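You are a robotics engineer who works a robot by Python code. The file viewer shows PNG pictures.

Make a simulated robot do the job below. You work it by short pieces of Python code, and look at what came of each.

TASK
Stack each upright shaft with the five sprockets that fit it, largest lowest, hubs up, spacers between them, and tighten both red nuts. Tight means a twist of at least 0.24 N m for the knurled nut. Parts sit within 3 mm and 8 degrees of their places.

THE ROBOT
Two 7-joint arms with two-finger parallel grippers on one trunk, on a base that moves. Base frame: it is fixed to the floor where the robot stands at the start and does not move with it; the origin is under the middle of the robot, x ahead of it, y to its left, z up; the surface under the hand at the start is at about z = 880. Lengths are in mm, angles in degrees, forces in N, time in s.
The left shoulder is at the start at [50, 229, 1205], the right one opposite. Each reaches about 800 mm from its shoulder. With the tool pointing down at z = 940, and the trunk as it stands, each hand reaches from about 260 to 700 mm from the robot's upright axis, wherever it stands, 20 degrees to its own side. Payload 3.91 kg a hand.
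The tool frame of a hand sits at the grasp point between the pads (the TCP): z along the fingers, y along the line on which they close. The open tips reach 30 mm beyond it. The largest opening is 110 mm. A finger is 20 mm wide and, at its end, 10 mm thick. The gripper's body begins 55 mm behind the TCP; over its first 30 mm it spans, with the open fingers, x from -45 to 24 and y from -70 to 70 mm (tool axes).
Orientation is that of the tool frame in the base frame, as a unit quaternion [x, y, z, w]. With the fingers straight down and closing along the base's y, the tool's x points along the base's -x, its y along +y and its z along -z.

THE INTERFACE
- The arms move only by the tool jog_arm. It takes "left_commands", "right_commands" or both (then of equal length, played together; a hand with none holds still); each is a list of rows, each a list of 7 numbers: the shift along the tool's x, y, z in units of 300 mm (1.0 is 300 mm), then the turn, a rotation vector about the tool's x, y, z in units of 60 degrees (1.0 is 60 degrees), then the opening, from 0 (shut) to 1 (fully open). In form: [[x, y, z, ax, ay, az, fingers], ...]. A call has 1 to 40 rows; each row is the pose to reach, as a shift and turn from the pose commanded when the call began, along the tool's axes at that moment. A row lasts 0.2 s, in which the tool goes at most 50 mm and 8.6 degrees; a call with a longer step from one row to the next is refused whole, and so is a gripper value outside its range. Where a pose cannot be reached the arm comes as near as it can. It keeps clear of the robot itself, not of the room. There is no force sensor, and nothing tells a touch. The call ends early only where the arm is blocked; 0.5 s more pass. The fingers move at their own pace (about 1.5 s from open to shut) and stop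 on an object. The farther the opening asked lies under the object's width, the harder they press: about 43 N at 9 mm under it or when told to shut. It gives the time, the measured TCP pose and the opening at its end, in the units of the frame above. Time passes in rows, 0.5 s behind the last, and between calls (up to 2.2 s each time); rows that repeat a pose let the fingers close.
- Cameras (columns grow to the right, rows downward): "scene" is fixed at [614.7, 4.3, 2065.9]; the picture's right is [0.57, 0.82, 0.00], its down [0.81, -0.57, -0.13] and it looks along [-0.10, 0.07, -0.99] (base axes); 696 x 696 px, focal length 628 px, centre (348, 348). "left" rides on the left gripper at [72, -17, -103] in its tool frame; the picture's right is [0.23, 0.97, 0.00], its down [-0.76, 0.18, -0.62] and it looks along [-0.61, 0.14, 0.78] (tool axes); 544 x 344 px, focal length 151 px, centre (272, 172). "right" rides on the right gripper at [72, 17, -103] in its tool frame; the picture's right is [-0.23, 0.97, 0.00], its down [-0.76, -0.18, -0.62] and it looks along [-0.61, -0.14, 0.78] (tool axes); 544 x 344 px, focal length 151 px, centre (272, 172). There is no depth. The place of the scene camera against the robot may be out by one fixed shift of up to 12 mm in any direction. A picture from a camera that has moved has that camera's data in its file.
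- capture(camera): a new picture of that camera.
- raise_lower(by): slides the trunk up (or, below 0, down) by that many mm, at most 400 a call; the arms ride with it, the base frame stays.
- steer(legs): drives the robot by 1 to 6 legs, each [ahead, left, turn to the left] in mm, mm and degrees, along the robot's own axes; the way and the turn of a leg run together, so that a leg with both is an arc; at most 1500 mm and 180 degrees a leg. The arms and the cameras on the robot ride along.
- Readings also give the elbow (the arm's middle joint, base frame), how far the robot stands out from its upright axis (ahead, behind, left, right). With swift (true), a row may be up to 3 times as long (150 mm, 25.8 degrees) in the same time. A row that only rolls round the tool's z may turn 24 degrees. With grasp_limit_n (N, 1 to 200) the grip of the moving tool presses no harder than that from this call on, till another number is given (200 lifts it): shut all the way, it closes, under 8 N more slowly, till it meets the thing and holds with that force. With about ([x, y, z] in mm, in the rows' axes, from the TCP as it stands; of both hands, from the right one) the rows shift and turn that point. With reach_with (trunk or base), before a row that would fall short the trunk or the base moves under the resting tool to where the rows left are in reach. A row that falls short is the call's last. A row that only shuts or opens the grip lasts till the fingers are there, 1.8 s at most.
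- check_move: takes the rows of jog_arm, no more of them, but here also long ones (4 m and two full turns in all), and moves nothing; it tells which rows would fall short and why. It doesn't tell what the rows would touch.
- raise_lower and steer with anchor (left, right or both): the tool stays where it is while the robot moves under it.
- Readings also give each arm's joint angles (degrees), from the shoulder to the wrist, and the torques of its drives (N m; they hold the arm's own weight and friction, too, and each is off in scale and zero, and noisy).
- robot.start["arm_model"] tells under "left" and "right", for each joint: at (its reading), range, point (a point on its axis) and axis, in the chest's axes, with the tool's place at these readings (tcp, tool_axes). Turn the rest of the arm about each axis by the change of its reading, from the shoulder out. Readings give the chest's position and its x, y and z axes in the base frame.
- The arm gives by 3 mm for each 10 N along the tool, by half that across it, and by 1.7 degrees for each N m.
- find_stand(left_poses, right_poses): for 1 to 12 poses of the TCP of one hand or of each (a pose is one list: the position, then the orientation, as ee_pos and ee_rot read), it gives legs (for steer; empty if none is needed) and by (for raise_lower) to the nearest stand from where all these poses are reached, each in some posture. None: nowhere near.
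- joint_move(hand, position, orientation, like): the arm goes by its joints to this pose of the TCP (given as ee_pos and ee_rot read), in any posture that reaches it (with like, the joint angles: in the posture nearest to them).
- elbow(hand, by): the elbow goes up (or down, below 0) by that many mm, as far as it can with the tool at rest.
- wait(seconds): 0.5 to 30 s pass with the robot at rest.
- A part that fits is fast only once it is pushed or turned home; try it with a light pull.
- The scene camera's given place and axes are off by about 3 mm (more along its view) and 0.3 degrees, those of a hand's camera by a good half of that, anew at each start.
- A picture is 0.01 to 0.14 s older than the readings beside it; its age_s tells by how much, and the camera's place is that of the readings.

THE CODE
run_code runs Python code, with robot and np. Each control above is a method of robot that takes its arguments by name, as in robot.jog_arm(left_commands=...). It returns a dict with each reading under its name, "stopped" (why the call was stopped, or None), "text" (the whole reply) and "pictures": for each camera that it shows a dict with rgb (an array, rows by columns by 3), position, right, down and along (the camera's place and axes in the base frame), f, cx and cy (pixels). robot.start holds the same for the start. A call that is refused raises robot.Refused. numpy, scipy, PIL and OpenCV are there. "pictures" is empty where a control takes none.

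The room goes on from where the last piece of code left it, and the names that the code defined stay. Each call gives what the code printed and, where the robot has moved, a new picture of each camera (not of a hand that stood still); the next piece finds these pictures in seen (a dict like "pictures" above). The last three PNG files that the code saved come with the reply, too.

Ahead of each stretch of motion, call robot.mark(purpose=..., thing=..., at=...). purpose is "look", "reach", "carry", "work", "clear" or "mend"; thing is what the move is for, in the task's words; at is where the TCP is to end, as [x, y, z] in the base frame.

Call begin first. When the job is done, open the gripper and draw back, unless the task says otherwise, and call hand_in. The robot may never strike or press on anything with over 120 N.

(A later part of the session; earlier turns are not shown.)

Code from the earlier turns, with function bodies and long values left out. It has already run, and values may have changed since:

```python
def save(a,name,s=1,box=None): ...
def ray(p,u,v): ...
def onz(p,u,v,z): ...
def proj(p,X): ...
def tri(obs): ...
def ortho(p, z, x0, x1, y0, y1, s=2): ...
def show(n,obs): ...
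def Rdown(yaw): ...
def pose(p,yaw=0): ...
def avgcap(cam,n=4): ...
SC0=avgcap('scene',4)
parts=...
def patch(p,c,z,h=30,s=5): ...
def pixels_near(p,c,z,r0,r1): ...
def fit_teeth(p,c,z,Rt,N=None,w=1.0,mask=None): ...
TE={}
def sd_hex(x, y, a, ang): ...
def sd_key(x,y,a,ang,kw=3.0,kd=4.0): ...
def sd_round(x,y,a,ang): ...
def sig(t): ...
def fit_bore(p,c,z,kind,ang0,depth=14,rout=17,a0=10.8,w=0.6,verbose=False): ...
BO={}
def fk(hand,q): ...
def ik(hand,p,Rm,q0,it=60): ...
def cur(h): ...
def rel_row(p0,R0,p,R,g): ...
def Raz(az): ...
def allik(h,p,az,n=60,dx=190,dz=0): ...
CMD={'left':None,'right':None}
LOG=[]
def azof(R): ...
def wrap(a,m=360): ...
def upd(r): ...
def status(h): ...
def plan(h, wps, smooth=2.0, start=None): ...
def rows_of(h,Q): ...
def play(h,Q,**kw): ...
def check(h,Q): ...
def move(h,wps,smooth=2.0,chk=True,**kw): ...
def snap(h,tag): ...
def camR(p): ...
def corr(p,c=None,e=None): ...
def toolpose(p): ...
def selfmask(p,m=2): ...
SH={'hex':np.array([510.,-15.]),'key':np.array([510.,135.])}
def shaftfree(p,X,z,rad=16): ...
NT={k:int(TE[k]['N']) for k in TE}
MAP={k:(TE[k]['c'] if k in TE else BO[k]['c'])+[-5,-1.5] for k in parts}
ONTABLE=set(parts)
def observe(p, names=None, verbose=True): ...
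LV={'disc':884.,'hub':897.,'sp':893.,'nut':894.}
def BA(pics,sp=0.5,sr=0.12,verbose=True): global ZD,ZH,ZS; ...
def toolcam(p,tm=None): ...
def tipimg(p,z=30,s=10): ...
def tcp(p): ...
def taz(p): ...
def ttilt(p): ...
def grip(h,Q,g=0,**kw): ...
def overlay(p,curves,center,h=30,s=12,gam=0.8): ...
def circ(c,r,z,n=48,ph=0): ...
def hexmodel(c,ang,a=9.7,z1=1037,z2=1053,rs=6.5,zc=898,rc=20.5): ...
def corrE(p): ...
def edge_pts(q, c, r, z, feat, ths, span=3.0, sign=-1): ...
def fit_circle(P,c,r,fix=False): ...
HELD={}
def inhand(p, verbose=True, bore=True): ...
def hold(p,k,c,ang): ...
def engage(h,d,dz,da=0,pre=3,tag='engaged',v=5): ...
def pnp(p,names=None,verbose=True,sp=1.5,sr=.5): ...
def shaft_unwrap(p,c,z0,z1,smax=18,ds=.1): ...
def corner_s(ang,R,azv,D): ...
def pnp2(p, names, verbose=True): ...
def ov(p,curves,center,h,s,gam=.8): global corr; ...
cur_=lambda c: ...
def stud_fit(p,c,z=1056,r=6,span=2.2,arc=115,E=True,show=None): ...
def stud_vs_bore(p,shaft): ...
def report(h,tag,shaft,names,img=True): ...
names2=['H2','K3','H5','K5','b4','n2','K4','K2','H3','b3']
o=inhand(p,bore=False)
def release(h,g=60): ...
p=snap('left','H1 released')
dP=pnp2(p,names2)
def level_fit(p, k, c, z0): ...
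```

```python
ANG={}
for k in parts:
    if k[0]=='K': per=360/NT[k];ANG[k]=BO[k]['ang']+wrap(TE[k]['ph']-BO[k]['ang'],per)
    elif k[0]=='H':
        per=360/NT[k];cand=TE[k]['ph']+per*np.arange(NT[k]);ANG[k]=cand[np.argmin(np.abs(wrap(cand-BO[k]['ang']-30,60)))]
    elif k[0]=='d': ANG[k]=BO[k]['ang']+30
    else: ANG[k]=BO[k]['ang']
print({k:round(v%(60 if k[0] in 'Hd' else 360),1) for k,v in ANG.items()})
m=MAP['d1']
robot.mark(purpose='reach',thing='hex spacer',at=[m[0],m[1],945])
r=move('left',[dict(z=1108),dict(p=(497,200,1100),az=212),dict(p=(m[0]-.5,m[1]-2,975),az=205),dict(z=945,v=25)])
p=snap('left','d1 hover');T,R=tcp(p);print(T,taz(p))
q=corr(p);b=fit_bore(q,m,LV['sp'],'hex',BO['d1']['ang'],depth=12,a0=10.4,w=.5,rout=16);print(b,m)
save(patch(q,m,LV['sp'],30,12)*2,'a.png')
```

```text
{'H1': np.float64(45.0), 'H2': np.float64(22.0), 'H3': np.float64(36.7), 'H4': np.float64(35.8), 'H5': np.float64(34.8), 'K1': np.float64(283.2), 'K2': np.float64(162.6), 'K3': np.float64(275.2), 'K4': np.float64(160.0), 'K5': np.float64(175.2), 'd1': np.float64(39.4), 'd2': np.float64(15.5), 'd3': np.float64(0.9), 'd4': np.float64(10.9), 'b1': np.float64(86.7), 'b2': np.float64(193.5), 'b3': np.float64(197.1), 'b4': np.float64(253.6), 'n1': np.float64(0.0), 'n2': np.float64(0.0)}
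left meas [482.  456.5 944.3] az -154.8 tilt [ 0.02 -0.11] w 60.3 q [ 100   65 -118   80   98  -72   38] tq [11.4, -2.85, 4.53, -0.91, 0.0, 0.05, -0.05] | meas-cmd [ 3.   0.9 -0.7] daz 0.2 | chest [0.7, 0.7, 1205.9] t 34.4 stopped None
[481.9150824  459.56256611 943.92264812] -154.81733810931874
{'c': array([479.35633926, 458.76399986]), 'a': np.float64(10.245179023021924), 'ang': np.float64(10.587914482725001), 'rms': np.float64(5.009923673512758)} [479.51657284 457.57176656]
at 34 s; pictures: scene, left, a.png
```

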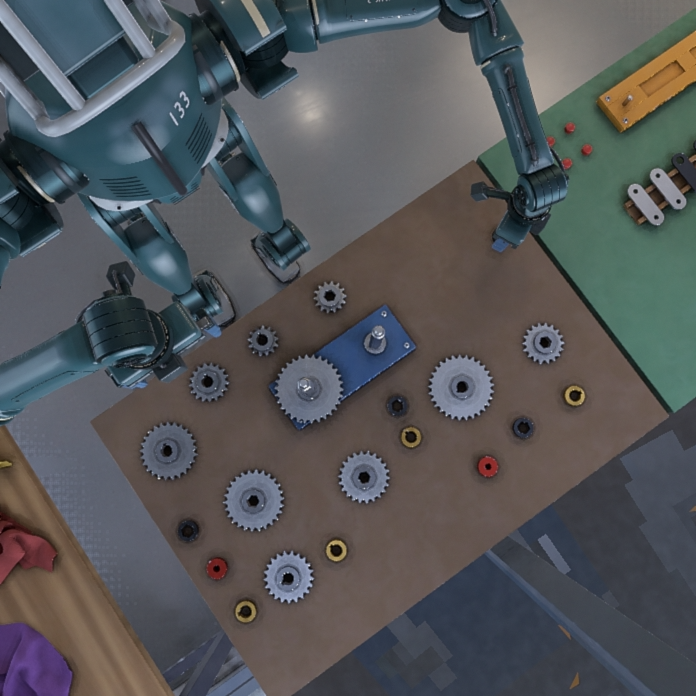

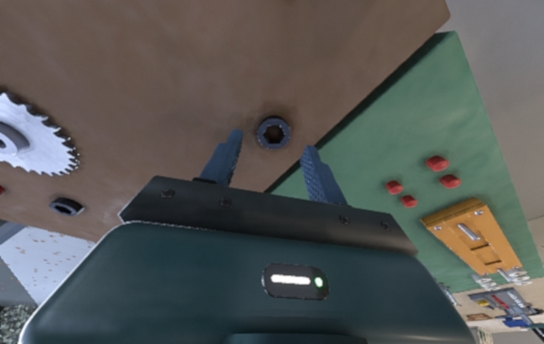

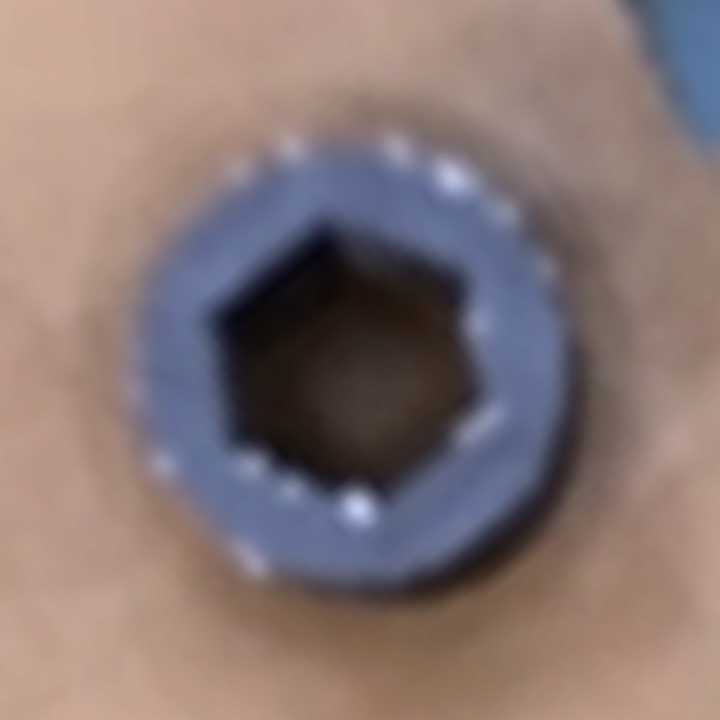

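```python
BIAS={'left':np.array([0.7,2.0,0.3]),'right':np.array([0.,0.,0.])}
ZT=880.6
def pick(h,k,c,thing,zt=None,bias=None,**kw):
    b=BIAS[h] if bias is None else bias
    zt=((LV['disc']+2.3) if k in TE else ZT+2.2) if zt is None else zt
    goal=np.r_[c,zt+30]-b
    robot.mark(purpose='reach',thing=thing,at=[float(v) for v in goal])
    Q=plan(h,[dict(p=np.r_[goal[:2],goal[2]+14],v=20),dict(p=goal,v=12)],smooth=1.2)
    grip(h,Q,**kw)
    p=snap(h,k+' gripped');T,R=tcp(p);q=corr(p)
    print('TCP',np.round(T,2),'-cmd',np.round(T-CMD[h][0],2),'az %.2f'%taz(p))
    return p
def measure_part(p,k,c=None,E=False):
    q=corrE(p) if E else corr(p);c=MAP[k] if c is None else c;M=selfmask(p,1.5)
    kind='hex' if k[0] in 'Hd' else 'key' if k[0] in 'Kb' else 'round'
    z=LV['hub'] if k in TE else LV['nut'] if k[0]=='n' else LV['sp']
    ang=ANG[k]
    if k in TE:
        t=fit_teeth(q,c,LV['disc'],TE[k]['R']+3,N=NT[k],w=1,mask=lambda U,V,X:M[V,U]);t=fit_teeth(q,t['c'],LV['disc'],TE[k]['R']+3,N=NT[k],w=1,mask=lambda U,V,X:M[V,U]);c=t['c']
    for it in range(2):
        b=fit_bore(q,c,z,kind,ang+30 if kind=='hex' else ang,depth=z-ZT,a0=BO[k]['a'],w=.5,rout=16 if kind!='round' else 12)
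        if k not in TE: c=b['c']
    ba=ang+wrap(b['ang']-(30 if kind=='hex' else 0)-ang,60 if kind=='hex' else 360)
    a=ang+wrap(t['ph']-ang,360/NT[k]) if k in TE else ba
    print(k,'centre',np.round(c,2),'-map',np.round(c-MAP[k],2),'ang %.1f (map %.1f, bore %.1f)'%(a,ang,ba),'bore c',np.round(b['c'],2),'a %.2f'%b['a'],'R %.2f'%t['R'] if k in TE else '')
    return c,a
p=pick('left','d1',np.array([479.4,458.1]),'hex spacer')
c,a=measure_part(p,'d1');hold(p,'d1',c,a)
save(patch(corr(p),c,LV['sp'],30,12)*2,'a.png')
```

```text
left meas [477.3 457.7 913.1] az -154.8 tilt [ 0.02 -0.11] w 34.3 q [  96   64 -118   79   97  -68   38] tq [11.46, -1.47, 4.35, -0.66, -0.02, -0.05, -0.03] | meas-cmd [-1.4  1.6  0.6] daz 0.2 | chest [0.7, 0.7, 1205.9] t 36.3 stopped None
TCP [479.24 459.79 913.86] -cmd [0.54 3.69 1.36] az -154.91
d1 centre [480.06 460.3 ] -map [0.54 2.73] ang 38.2 (map 39.4, bore 38.2) bore c [480.06 460.3 ] a 10.55 
held d1 off [-0.99  0.17 28.  ] z0 913.86
at 36 s; pictures: scene, left, a.png
```

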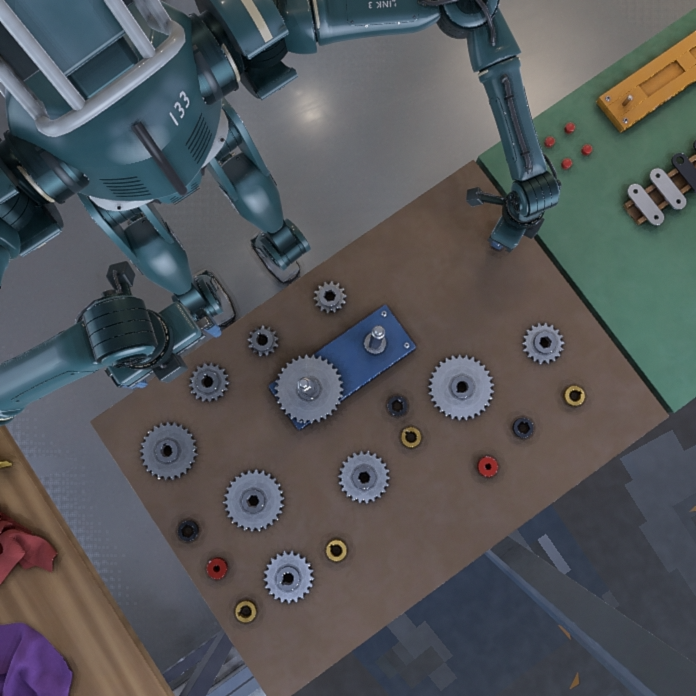

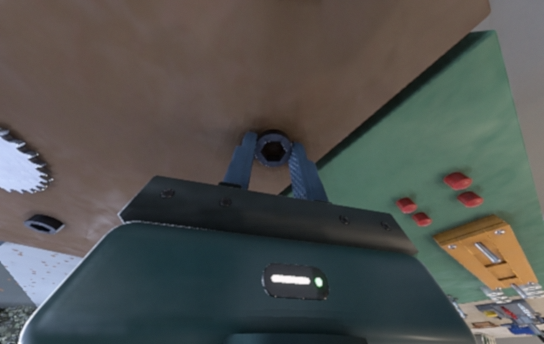

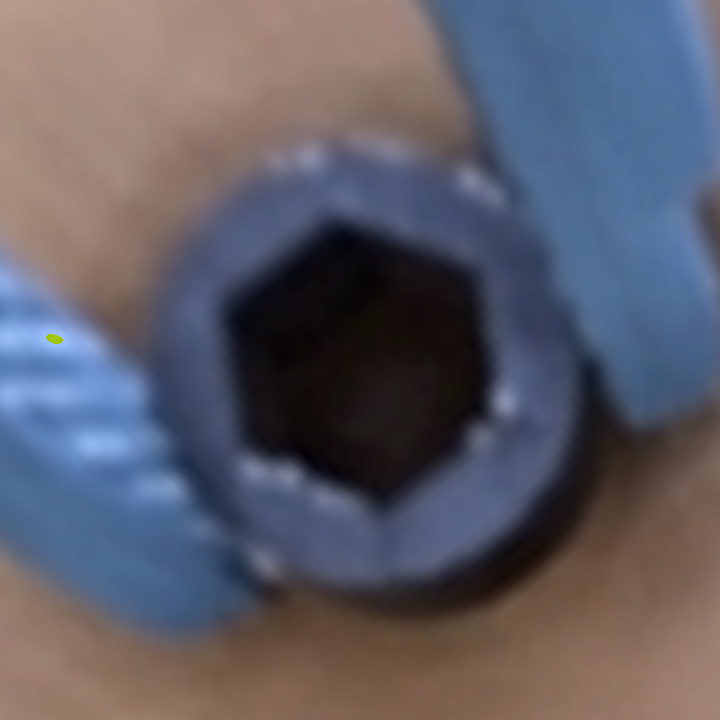

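```python
FIT={'hex':30.,'key':None}
SBIAS={('left','hex'):np.array([1.7,1.5,-0.2])}
def place_az(h,shaft,near):
    H=HELD[h];M=60 if shaft=='hex' else 360
    az=H['az0']+FIT[shaft]-H['ang']-0.15   # the hand turns about 0.15 deg further than told
    return near+wrap(az-near,M)
def carry(h,shaft,az,thing,via=(),bottom=1061.5,lift=35,turn_at=None):
    H=HELD[h];drop=H['z0']-ZT;b=SBIAS.get((h,shaft),BIAS[h])
    xy=SH[shaft]-b[:2]-Raz(az).apply(H['off'])[:2];zo=bottom+drop-b[2];zh=max(zo+9,1070+drop)
    c0,a0=CMD[h];robot.mark(purpose='carry',thing=thing,at=[float(xy[0]),float(xy[1]),float(zo)])
    pts=[np.r_[c0[:2],c0[2]+lift]]+[np.r_[v[:2],zh if len(v)==2 else v[2]] for v in via]
    d=xy-pts[-1][:2];L=np.linalg.norm(d);pts+=[np.r_[xy-d/L*min(22,L/2),zh]]
    seg=np.r_[0,np.cumsum([np.linalg.norm(pts[i+1]-pts[i]) for i in range(len(pts)-1)])]
    wps=[dict(p=pts[0],v=30)]+[dict(p=pts[i],az=a0+(az-a0)*seg[i]/seg[-1]) for i in range(1,len(pts))]
    wps+=[dict(p=np.r_[xy,zh-3],v=16),dict(p=np.r_[xy,zo],v=8)]
    return move(h,wps)
HELD['left']['ang']=39.3;HELD['left']['z0']=913.3
az=place_az('left','hex',200);print(az)
r=carry('left','hex',az,'hex spacer',via=[(492,235)])
def over(h,shaft,tag,names=None):
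    p=snap(h,tag);dP=pnp2(p,names or [k for k in ONTABLE if k[0] in 'HK']) ;o=inhand(p)
    k='teeth' if 'teeth' in o else 'pred'
    T,_=tcp(p);d=SH[shaft]-o[k]-dP[:2]
    print('bias',np.round(T+dP-CMD[h][0],2),'err',np.round(d,2),'bottom %.1f'%(o['bottom']+dP[2]),'cmd',np.round(CMD[h][0],2),round(CMD[h][1],1))
    save(ov(p,[(circ(SH[shaft],6,1056.5),(0,255,0))],np.r_[SH[shaft],1060],28,14,.6),'a.png')
    return p,d,o['bottom']+dP[2]
p,d,zb=over('left','hex','d1 over')
```

```text
195.63548051604153
left meas [ 507.4  -19.2 1094.9] az -164.3 tilt [0.23 0.03] w 34.3 q [ 108    5 -104   69  111  -86   77] tq [15.39, 2.17, 4.21, -1.51, -0.07, 0.04, -0.06] | meas-cmd [-0.7 -0.9  0.5] daz 0.1 | chest [0.8, 0.7, 1205.4] t 40.0 stopped None
d1 over 7 E [-0.41 -0.98 -0.97 -0.01  0.12  0.03] shift at part [-0.71 -0.97 -1.12] rms 0.67
TCP [ 510.05  -16.2  1096.26] az -164.16 tilt [0.3  0.06] {'pred': [511.11, -15.74], 'pang': 30.06, 'bore': [510.63, -15.72], 'bang': 30.87, 'a': 10.92, 'bottom': 1063.64}
bias [1.25 1.15 0.75] err [0.31 0.31] bottom 1062.5 cmd [ 508.09  -18.33 1094.4 ] 195.6
at 40 s; pictures: scene, left, a.png
```

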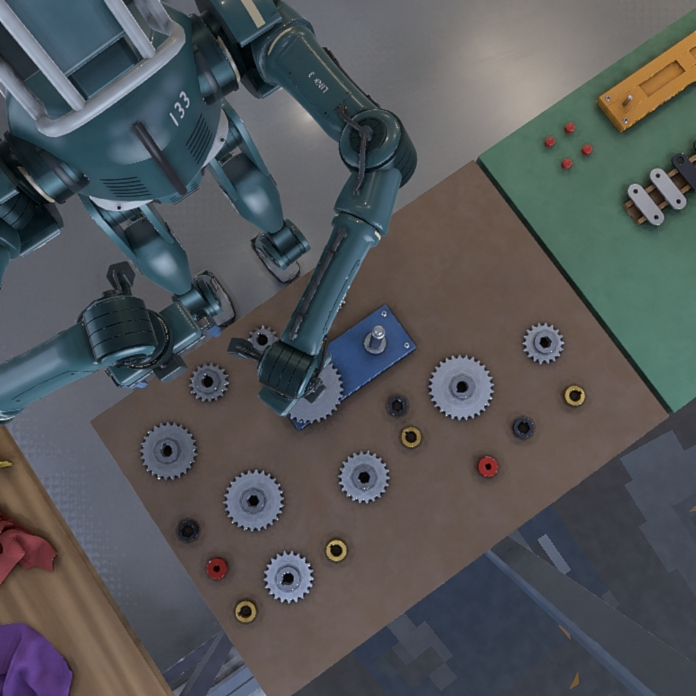

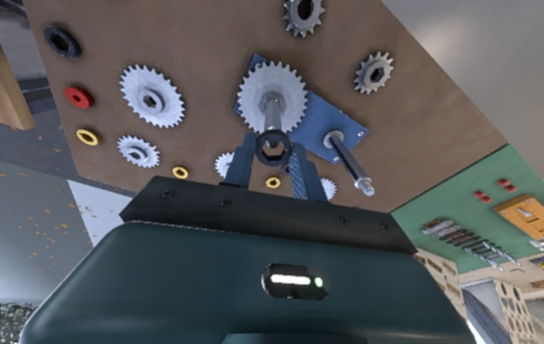

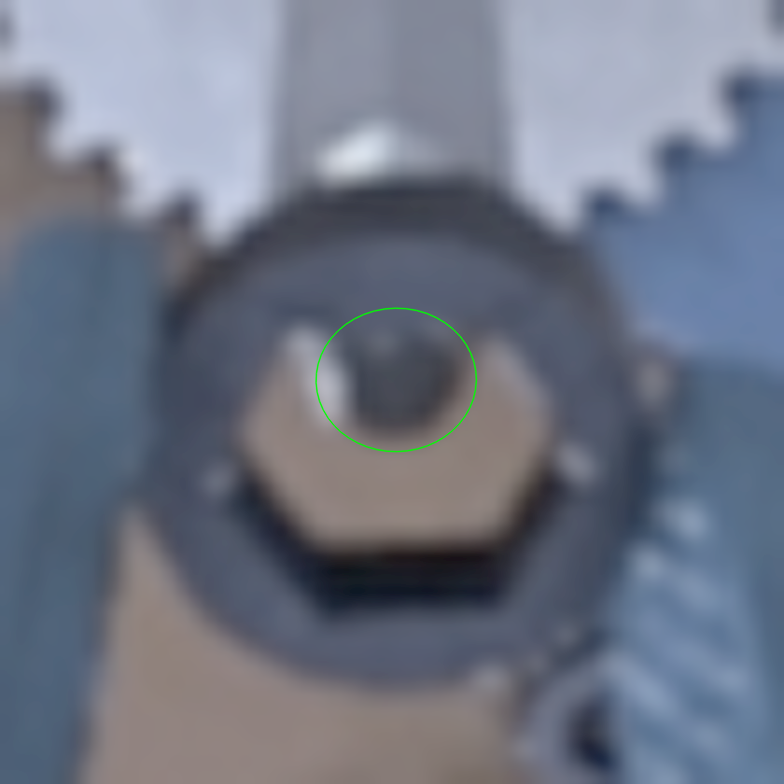

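```python
def engage(h,d,zb,thing,da=0,to=1030.5,tag='engaged',names=None):
    c0,a0=CMD[h];g1=c0+np.r_[d,1042-zb];g2=c0+np.r_[d,to-zb]
    robot.mark(purpose='carry',thing=thing,at=[float(v) for v in g2])
    move(h,[dict(p=c0+np.r_[d,-3],az=a0+da,n=1),dict(p=g1,v=9),dict(p=g2,v=4.5)],smooth=1)
    p=snap(h,HELD[h]['k']+' '+tag);dP=pnp2(p,names or [k for k in ONTABLE if k[0] in 'HK']);o=inhand(p,False)
    T,_=tcp(p);print('bottom %.1f (asked %.1f)'%(o['bottom']+dP[2],to),'bias',np.round(T+dP-CMD[h][0],2))
    return p,o['bottom']+dP[2]
p,zb=engage('left',d,zb,'hex spacer')
save(ov(p,[(circ(SH['hex'],6,1056.5),(0,255,0))],np.r_[SH['hex'],1050],28,14,.6),'a.png')
```

```text
left meas [ 509.7  -18.  1062.4] az -164.1 tilt [0.45 0.06] w 34.3 q [ 106    5 -106   70  110  -82   78] tq [14.15, -0.79, 4.29, -0.47, 0.54, -0.18, 0.05] | meas-cmd [1.3 0.  0. ] daz 0.2 | chest [-0.2, 0.2, 1204.5] t 41.7 stopped None
d1 engaged 6 E [-0.52 -0.64 -0.76 -0.17  0.1  -0.03] shift at part [-0.74 -1.06 -0.99] rms 0.64
bottom 1029.3 (asked 1030.5) bias [ 1.88  2.   -0.42]
at 42 s; pictures: scene, left, a.png
```

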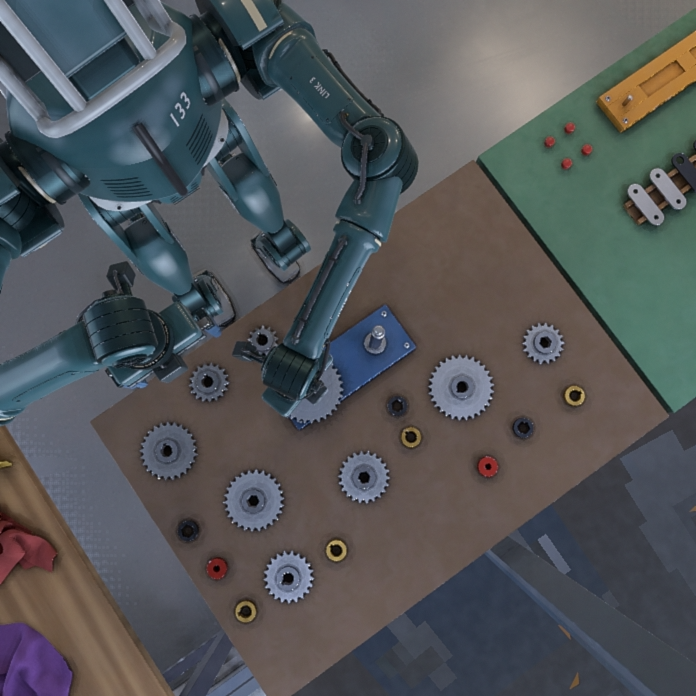

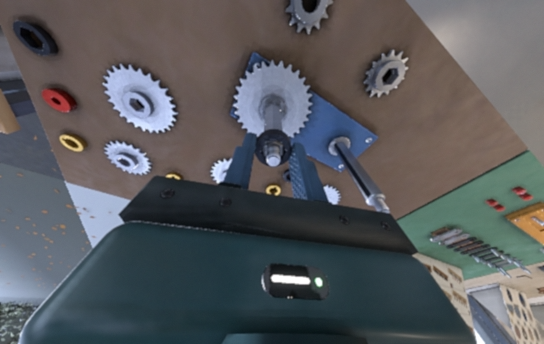

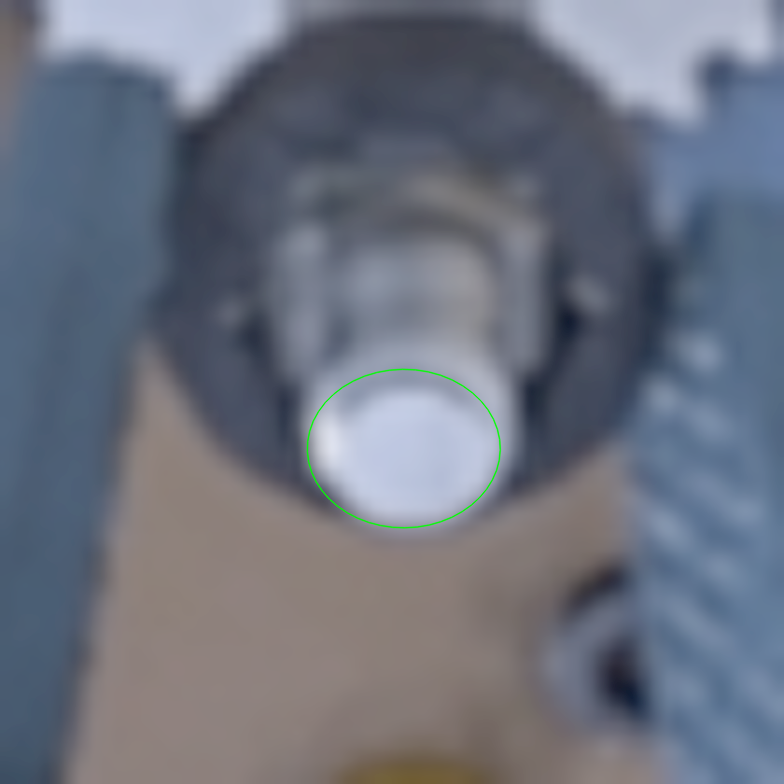

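```python
def lower(h,z,thing,g=58,v=14):
    c0,a0=CMD[h];robot.mark(purpose='carry',thing=thing,at=[float(c0[0]),float(c0[1]),float(z)])
    move(h,[dict(z=z,v=v)],smooth=1.3)
    robot.mark(purpose='clear',thing=thing,at=[float(c0[0]),float(c0[1]),float(z)])
    release(h,g)
    p=snap(h,HELD[h]['k']+' released');return p
p=lower('left',1008,'hex spacer');dP=pnp2(p,names2)
c=SH['hex']
save(ov(p,[(circ(c,18,z),col) for z,col in [(920.6,(0,255,0)),(932.6,(255,255,0))]],np.r_[c,925],36,14,.7),'a.png')
```

```text
left meas [ 510.   -18.1 1008.7] az -164.3 tilt [ 0.24 -0.08] w 34.3 q [ 101    5 -108   71  106  -78   78] tq [14.99, 0.65, 3.89, -1.0, 0.12, -0.66, 0.04] | meas-cmd [ 1.6 -0.1  0.7] daz 0.1 | chest [-0.3, -0.2, 1204.5] t 43.2 stopped None
left meas [ 509.4  -18.  1006.9] az -164.1 tilt [-0.16  0.32] w 58.2 q [ 101    4 -108   70  106  -78   78] tq [16.11, 0.15, 4.25, -1.5, -0.01, -0.08, -0.05] | meas-cmd [ 1.   0.  -1.1] daz 0.2 | chest [-0.5, 0.0, 1204.5] t 44.0 stopped None
d1 released 4 E [ 0.17 -0.16 -0.59 -0.08  0.    0.12] shift at part [ 0.09 -0.21 -0.64] rms 0.68
at 44 s; pictures: scene, left, a.png
```

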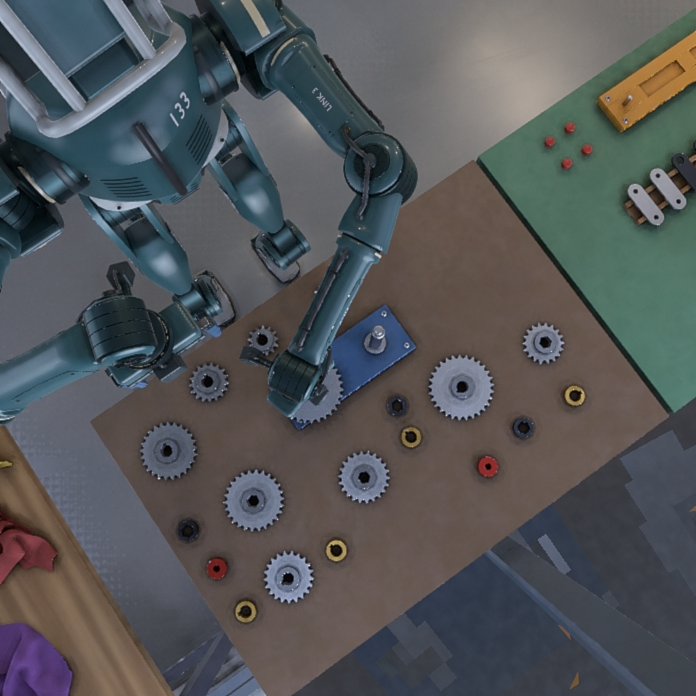

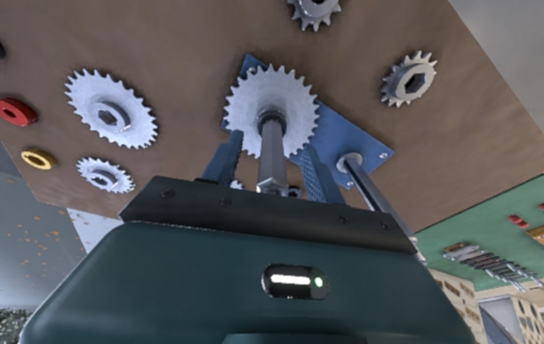

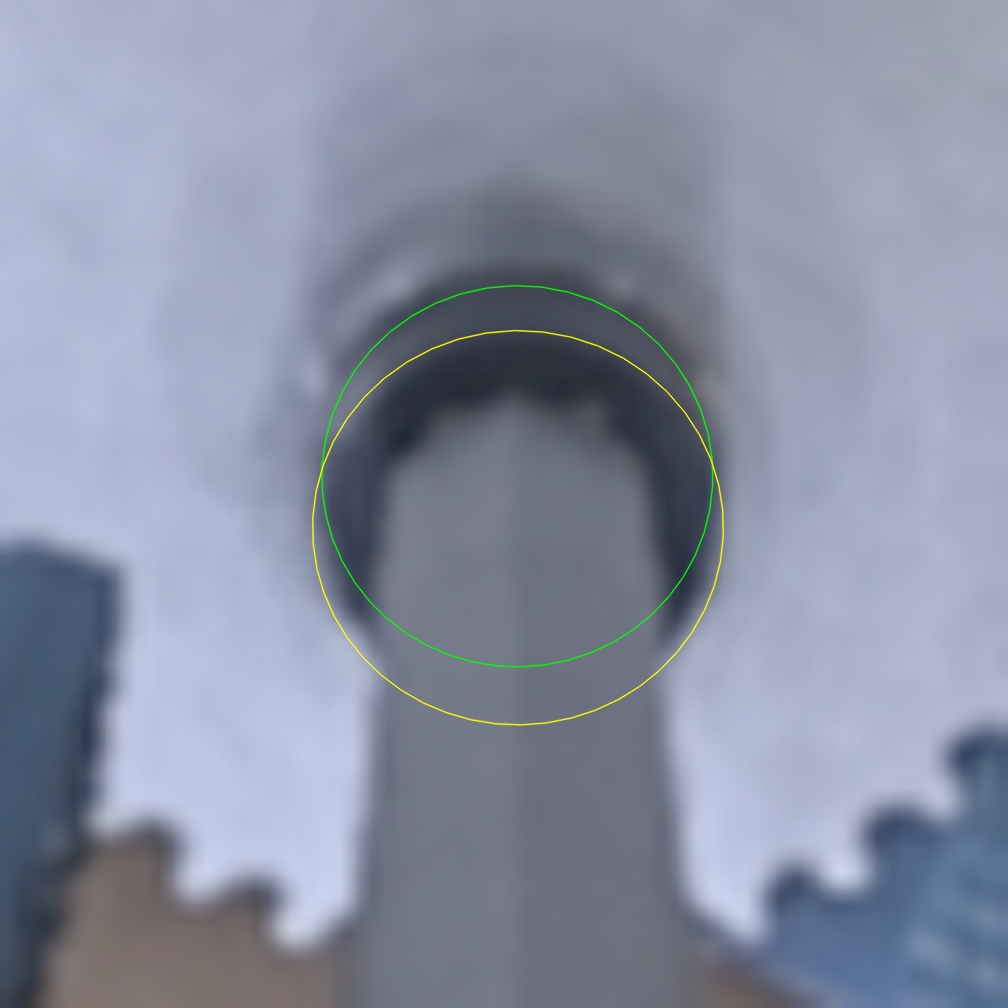

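```python
robot.mark(purpose='clear',thing='hex spacer',at=[615,208,1100])
r=move('left',[dict(z=1104),dict(p=(615,208,1100),az=185)])
p=snap('left','wait');observe(p,verbose=False)
def hover(h,k,az,thing,via=(),z=None,g=60):
    m=MAP[k];b=BIAS[h];z=(950 if k in TE else 945) if z is None else z
    robot.mark(purpose='reach',thing=thing,at=[float(m[0]),float(m[1]),float(z)])
    wps=list(via)+[dict(p=(m[0]-b[0],m[1]-b[1],z+28),az=az,g=g),dict(z=z,v=22)]
    move(h,wps);p=snap(h,k+' hover');T,R=tcp(p);print('TCP-cmd',np.round(T-CMD[h][0],2),'az %.2f'%taz(p))
    c,a=measure_part(p,k);im=patch(corr(p),c,LV['hub'] if k in TE else LV['sp'],45,8);save((255*(im/255.)**.7).astype(np.uint8),'a.png')
    return p,c,a
p,c,a=hover('right','H2',90,'second hex-bore sprocket',g=62)
save(tipimg(p),'b.png')
```

```text
left meas [ 614.4  207.2 1098.9] az -175.0 tilt [-0.09 -0.46] w 58.2 q [ 105   22 -106   50  107  -92   31] tq [17.34, -1.43, 3.43, -1.12, -0.08, 0.04, 0.04] | meas-cmd [-0.6 -0.8 -1.1] daz 0.0 | chest [-0.5, 0.0, 1204.2] t 46.6 stopped None
right meas [ 620.4 -217.5  949.5] az 89.8 tilt [0. 0.] w 62.0 q [  87   22 -100   47  -84   80  -65] tq [14.32, 1.0, 3.51, -0.86, -0.17, -0.19, -0.01] | meas-cmd [ 0.7 -0.5 -0.5] daz -0.2 | chest [-0.0, 0.2, 1205.6] t 50.3 stopped None
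TCP-cmd [ 2.09  0.38 -2.08] az 89.89
H2 centre [ 620.27 -216.53] -map [0.53 0.46] ang 142.1 (map 142.0, bore 140.8) bore c [ 620.19 -216.35] a 10.49 R 51.39
at 50 s; pictures: scene, right, left, a.png, b.png
```

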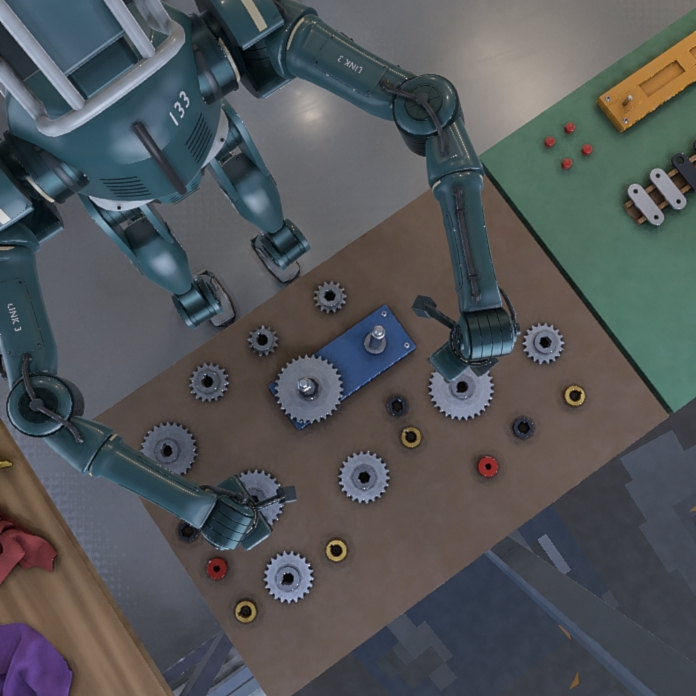

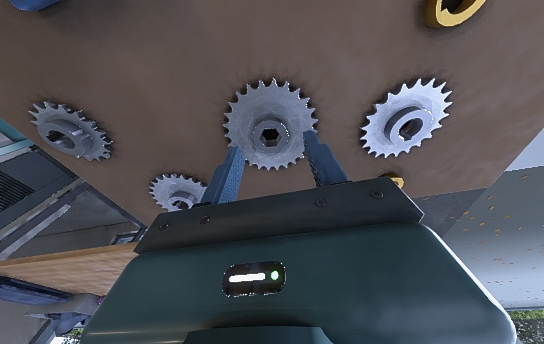

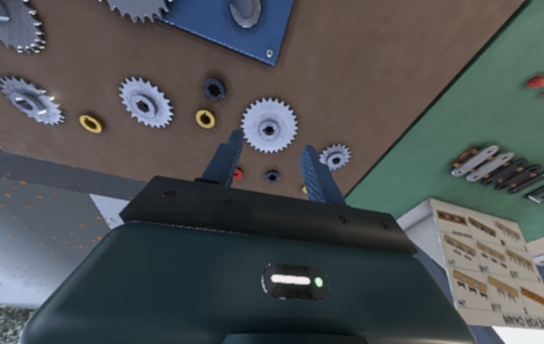

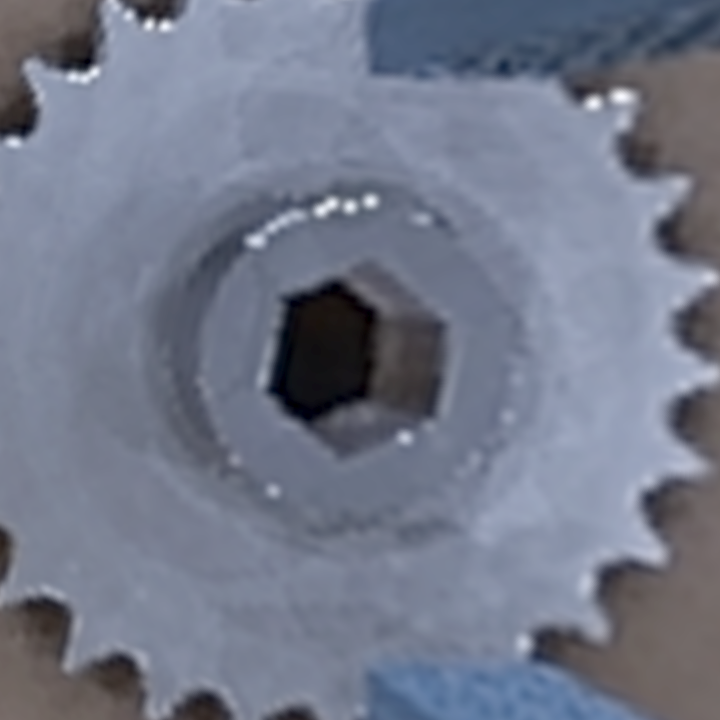

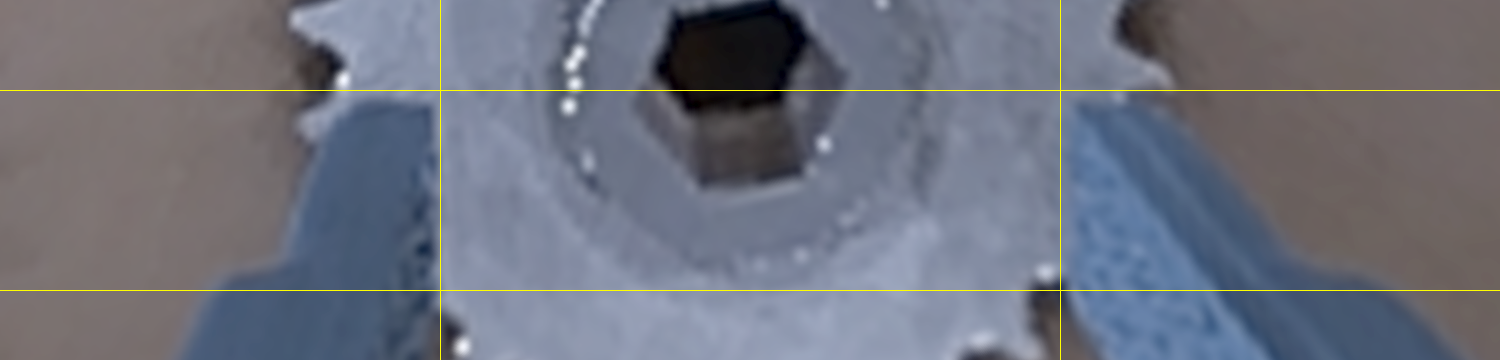

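```python
observe(LOG[-1]);observe(LOG[-2],verbose=False)
def usable(): return [SC0]+[p for p in LOG if p.get('obs') and len(p['obs'])>=2]
def BAfast(pics,sp=0.7,sr=0.12):
    BA(pics,sp,sr)
sel=[SC0]+[p for p in LOG if p.get('obs') and not p['tag'].startswith(('H1 try','H1 engaged','H1 freed')) or p['tag']=='H1 try7']
print([p['tag'] for p in sel])
old={k:v.copy() for k,v in MAP.items()};oldL=dict(LV)
BA(sel,0.7,0.12)
print({k:np.round(MAP[k]-old[k],1).tolist() for k in MAP})
```

```text
right H2 hover H2 disc obl 26 [0.5 0.5] R 51.4 ph 3.6
   right H2 hover H2 hub obl 26 [0.4 0.6] R 10.5 ph 50.5
   right H2 hover K3 disc obl 47 [-0.7  1.1] R 41.2 ph 1.0
   right H2 hover K3 hub obl 47 [-1.   1.8] R 10.8 ph 275.0
['start', 'start', 'start', 'H1 high', 'H1 hover', 'H1 gripped', 'H1 near shaft', 'H1 over', 'H1 try7', 'H1 low', 'H1 released', 'd1 over', 'd1 engaged', 'd1 released', 'wait', 'H2 hover']
rms 0.32
left [-0.55  0.26  0.67 -0.    0.07 -0.14 -0.  ] world/tool shift [-0.73 -0.4   0.36] sd [0.79 0.92 0.94 0.1  0.08 0.09 0.05]
right [-0.2  -0.19 -0.49  0.03  0.03  0.06  0.  ] world/tool shift [ 0.49 -0.09 -0.27] sd [0.79 0.97 0.98 0.14 0.12 0.11 0.05]
scene [-2.43  0.41 -2.59  0.16 -0.12  0.02 -0.  ] world/tool shift [-0.8  -2.4   2.52] sd [3.69 3.89 1.79 0.19 0.17 0.08 0.05]
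{'disc': np.float64(885.7), 'hub': np.float64(898.1), 'sp': np.float64(892.2), 'nut': np.float64(895.0)} [1.1 1.1 1.5 1.6]
left H1 released [-0.35 -0.43  0.05 -0.03  0.04  0.07]
left d1 over [-0.27 -0.44 -0.34 -0.04  0.08  0.02]
left d1 engaged [-0.35 -0.64 -0.17 -0.1   0.05 -0.03]
left d1 released [ 0.25 -0.05 -0.05 -0.03 -0.04  0.07]
left wait [-0.12  0.14 -0.48  0.04  0.06  0.05]
right H2 hover [-0.04  0.05  0.45 -0.02 -0.04 -0.03]
{'H1': [-0.4, -0.1], 'H2': [0.3, -0.0], 'H3': [0.1, 0.2], 'H4': [-0.4, 0.1], 'H5': [-0.1, -0.2], 'K1': [-0.2, 0.2], 'K2': [0.3, -0.2], 'K3': [0.3, 0.4], 'K4': [0.1, -0.2], 'K5': [-0.0, -0.2], 'd1': [0.0, 0.0], 'd2': [0.0, 0.0], 'd3': [0.0, 0.0], 'd4': [0.0, 0.0], 'b1': [-0.6, -0.0], 'b2': [-0.2, -0.0], 'b3': [0.1, 0.4], 'b4': [0.3, 0.5], 'n1': [-0.2, 0.2], 'n2': [0.4, 0.2]}
at 50 s; pictures: none, as the robot has not moved
```

```python
BIAS['right']=np.array([1.3,0.2,-1.2])
p=pick('right','H2',MAP['H2'],'second hex-bore sprocket')
c,a=measure_part(p,'H2');hold(p,'H2',c,a)
save(p['rgb'],'b.png',5,(170,50,370,210))
```

```text
right meas [ 618.8 -216.8  920.3] az 89.9 tilt [0.   0.16] w 39.5 q [  84   21 -100   46  -85   78  -65] tq [13.67, 0.37, 3.13, -1.79, -0.26, -0.2, -0.02] | meas-cmd [0.1 0.4 1.1] daz -0.1 | chest [-0.0, 0.2, 1205.6] t 52.2 stopped None
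TCP [ 619.8  -215.25  920.14] -cmd [1.05 1.94 0.95] az 89.88
H2 centre [ 619.66 -218.04] -map [-0.38 -1.05] ang 141.9 (map 142.0, bore 141.0) bore c [ 619.55 -217.93] a 10.65 R 51.79
held H2 off [-2.8  -0.14 28.  ] z0 920.14
at 52 s; pictures: scene, right, b.png
```

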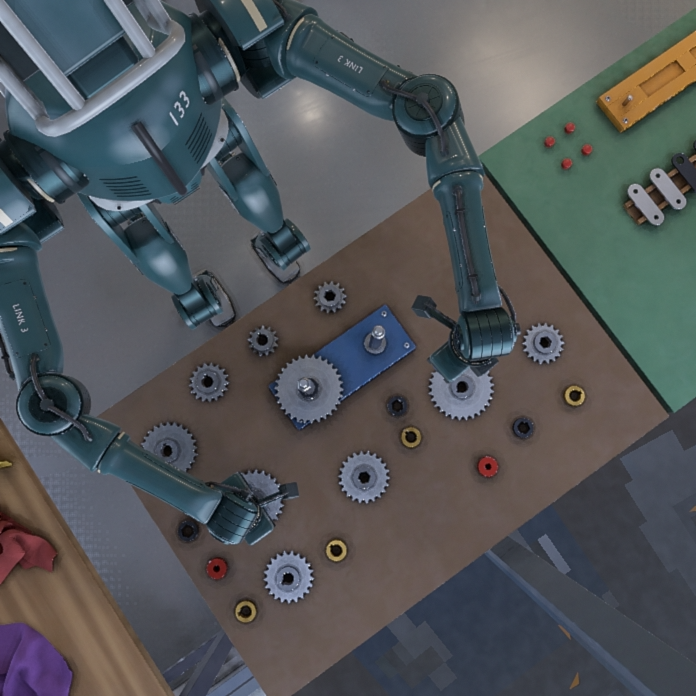

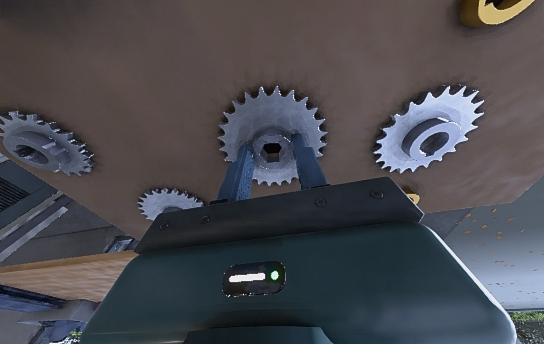

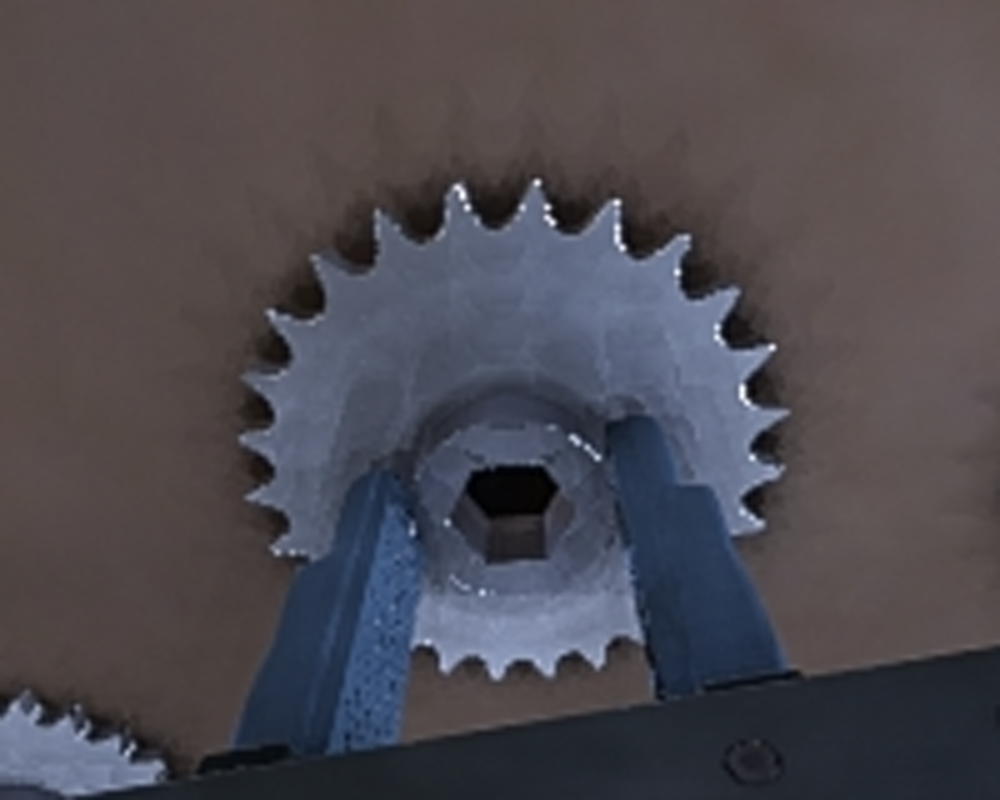

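```python
def tcpE(p):
    q0,q1=corr(p),corrE(p);T,R=tcp(p);D=camR(q1)@camR(q0).T
    return q1['position']+D@(T-q0['position']),D@R
def hold2(p,k,names=None,ang=None):
    nm=[n for n in ONTABLE if n[0] in 'HK' and n!=k] if names is None else names
    try: pnp2(p,nm)
    except Exception as e: print('no pnp',e);p['E']=np.zeros(6)
    c,a=measure_part(p,k,E=True);T,R=tcpE(p)
    HELD[p['hand']]=dict(k=k,z0=T[2],az0=taz(p),off=R.T@(np.r_[c,T[2]-28]-T),ang=a if ang is None else ang);ONTABLE.discard(k)
    print('held',k,'off',np.round(HELD[p['hand']]['off'],2),'z0 %.2f'%T[2],'bias',np.round(T-CMD[p['hand']][0],2))
hold2(p,'H2',['H2','K3','K2'])
az=place_az('right','hex',98);print(az)
SBIAS['right','hex']=np.array([1.2,0.8,-0.3])
r=carry('right','hex',az,'second hex-bore sprocket',via=[(565,-120)])
p,d,zb=over('right','hex','H2 over')
```

```text
H2 gripped 4 E [ 0.29  0.72 -0.04  0.1  -0.03  0.03] shift at part [ 0.39  0.93 -0.17] rms 0.53
H2 centre [ 620.07 -217.01] -map [ 0.03 -0.02] ang 142.0 (map 142.0, bore 141.0) bore c [ 619.96 -216.9 ] a 10.63 R 51.71
held H2 off [-2.7  -0.12 27.99] z0 919.97 bias [1.42 2.83 0.79]
97.75762055486649
right meas [ 510.7  -15.3 1102.9] az 97.7 tilt [0. 0.] w 38.8 q [103  11 -94  73 -77  93 -36] tq [13.8, 1.22, 6.52, -1.88, -0.21, -0.31, 0.02] | meas-cmd [ 1.4 -0.8  1.7] daz -0.1 | chest [1.3, -0.1, 1205.8] t 54.9 stopped None
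H2 over 5 E [1.28 0.48 0.67 0.06 0.02 0.01] shift at part [1.25 0.62 0.6 ] rms 0.60
TCP [ 509.45  -14.2  1101.36] az 97.67 tilt [ 0.04 -0.08] {'pred': [509.72, -16.93], 'pang': 149.76, 'teeth': [509.44, -17.29], 'tang': 150.01, 'R': 51.58, 'bore': [509.83, -16.8], 'bang': 150.08, 'a': 11.15, 'bottom': 1062.08}
bias [1.45 0.93 0.79] err [0.01 0.27] bottom 1062.7 cmd [ 509.25  -14.51 1101.17] 97.8
at 55 s; pictures: scene, right, a.png
```

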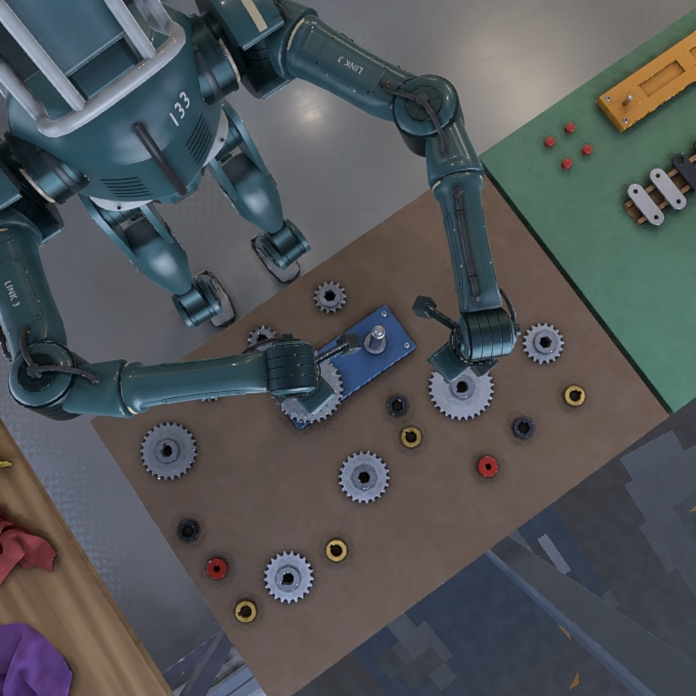

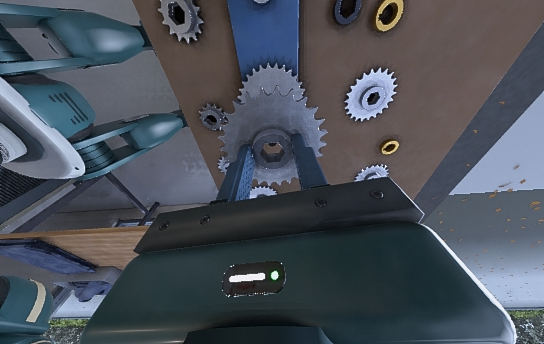

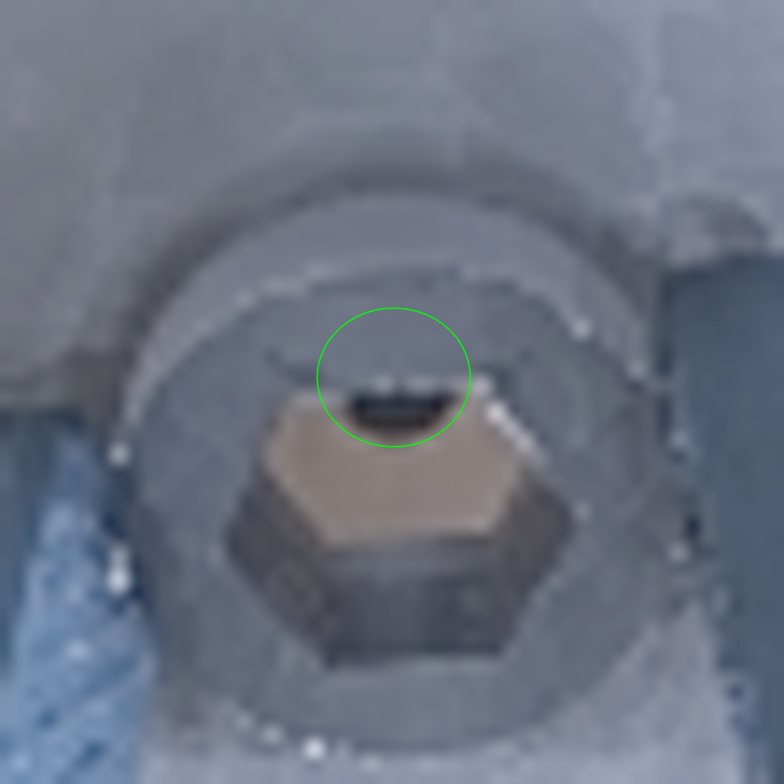

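```python
BIAS['right']=np.array([1.4,1.2,0.4])
th='second hex-bore sprocket'
p,zb=engage('right',d,zb,th)
if zb<1033:
    p=lower('right',1007.5,th,g=60);pnp2(p,[k for k in ONTABLE if k[0] in 'HK']);level_fit(p,'H2',SH['hex'],938)
save(p['rgb'],'a.png',5,(170,30,370,210))
```

```text
right meas [ 509.9  -15.8 1068.8] az 97.7 tilt [ 0.01 -0.16] w 38.8 q [100  11 -96  74 -80  90 -35] tq [13.53, -0.36, 7.11, -1.64, 0.23, -1.01, -0.02] | meas-cmd [ 0.6 -1.6 -0.2] daz -0.1 | chest [1.1, -0.5, 1205.8] t 56.6 stopped None
H2 engaged 5 E [-0.99  0.75  0.31  0.03  0.24 -0.08] shift at part [-1.65  0.82  0.3 ] rms 0.58
bottom 1029.9 (asked 1030.5) bias [1.84 1.2  0.15]
right meas [ 510.   -15.8 1007.6] az 97.9 tilt [-0.08 -0.09] w 38.8 q [ 95  12 -99  75 -84  84 -35] tq [13.89, -0.83, 7.93, -0.72, 0.26, -0.93, 0.05] | meas-cmd [ 0.7 -1.6  0.1] daz 0.1 | chest [1.2, -0.4, 1205.8] t 58.2 stopped None
right meas [ 511.6  -13.2 1008.5] az 97.9 tilt [-0.08 -0.09] w 60.3 q [ 95  11 -98  75 -84  84 -35] tq [12.84, 1.09, 5.55, -0.87, -0.2, -0.18, 0.02] | meas-cmd [2.3 1.  1. ] daz 0.1 | chest [1.0, -0.2, 1205.9] t 58.8 stopped None
H2 released 4 E [-0.04  1.48  1.44  0.13 -0.07 -0.08] shift at part [0.02 1.8  1.26] rms 0.66
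H2 disc top z 938.4 centre [510.2 -16.4] R 51.5 (52.3) phase 11.2
at 59 s; pictures: scene, right, a.png
```

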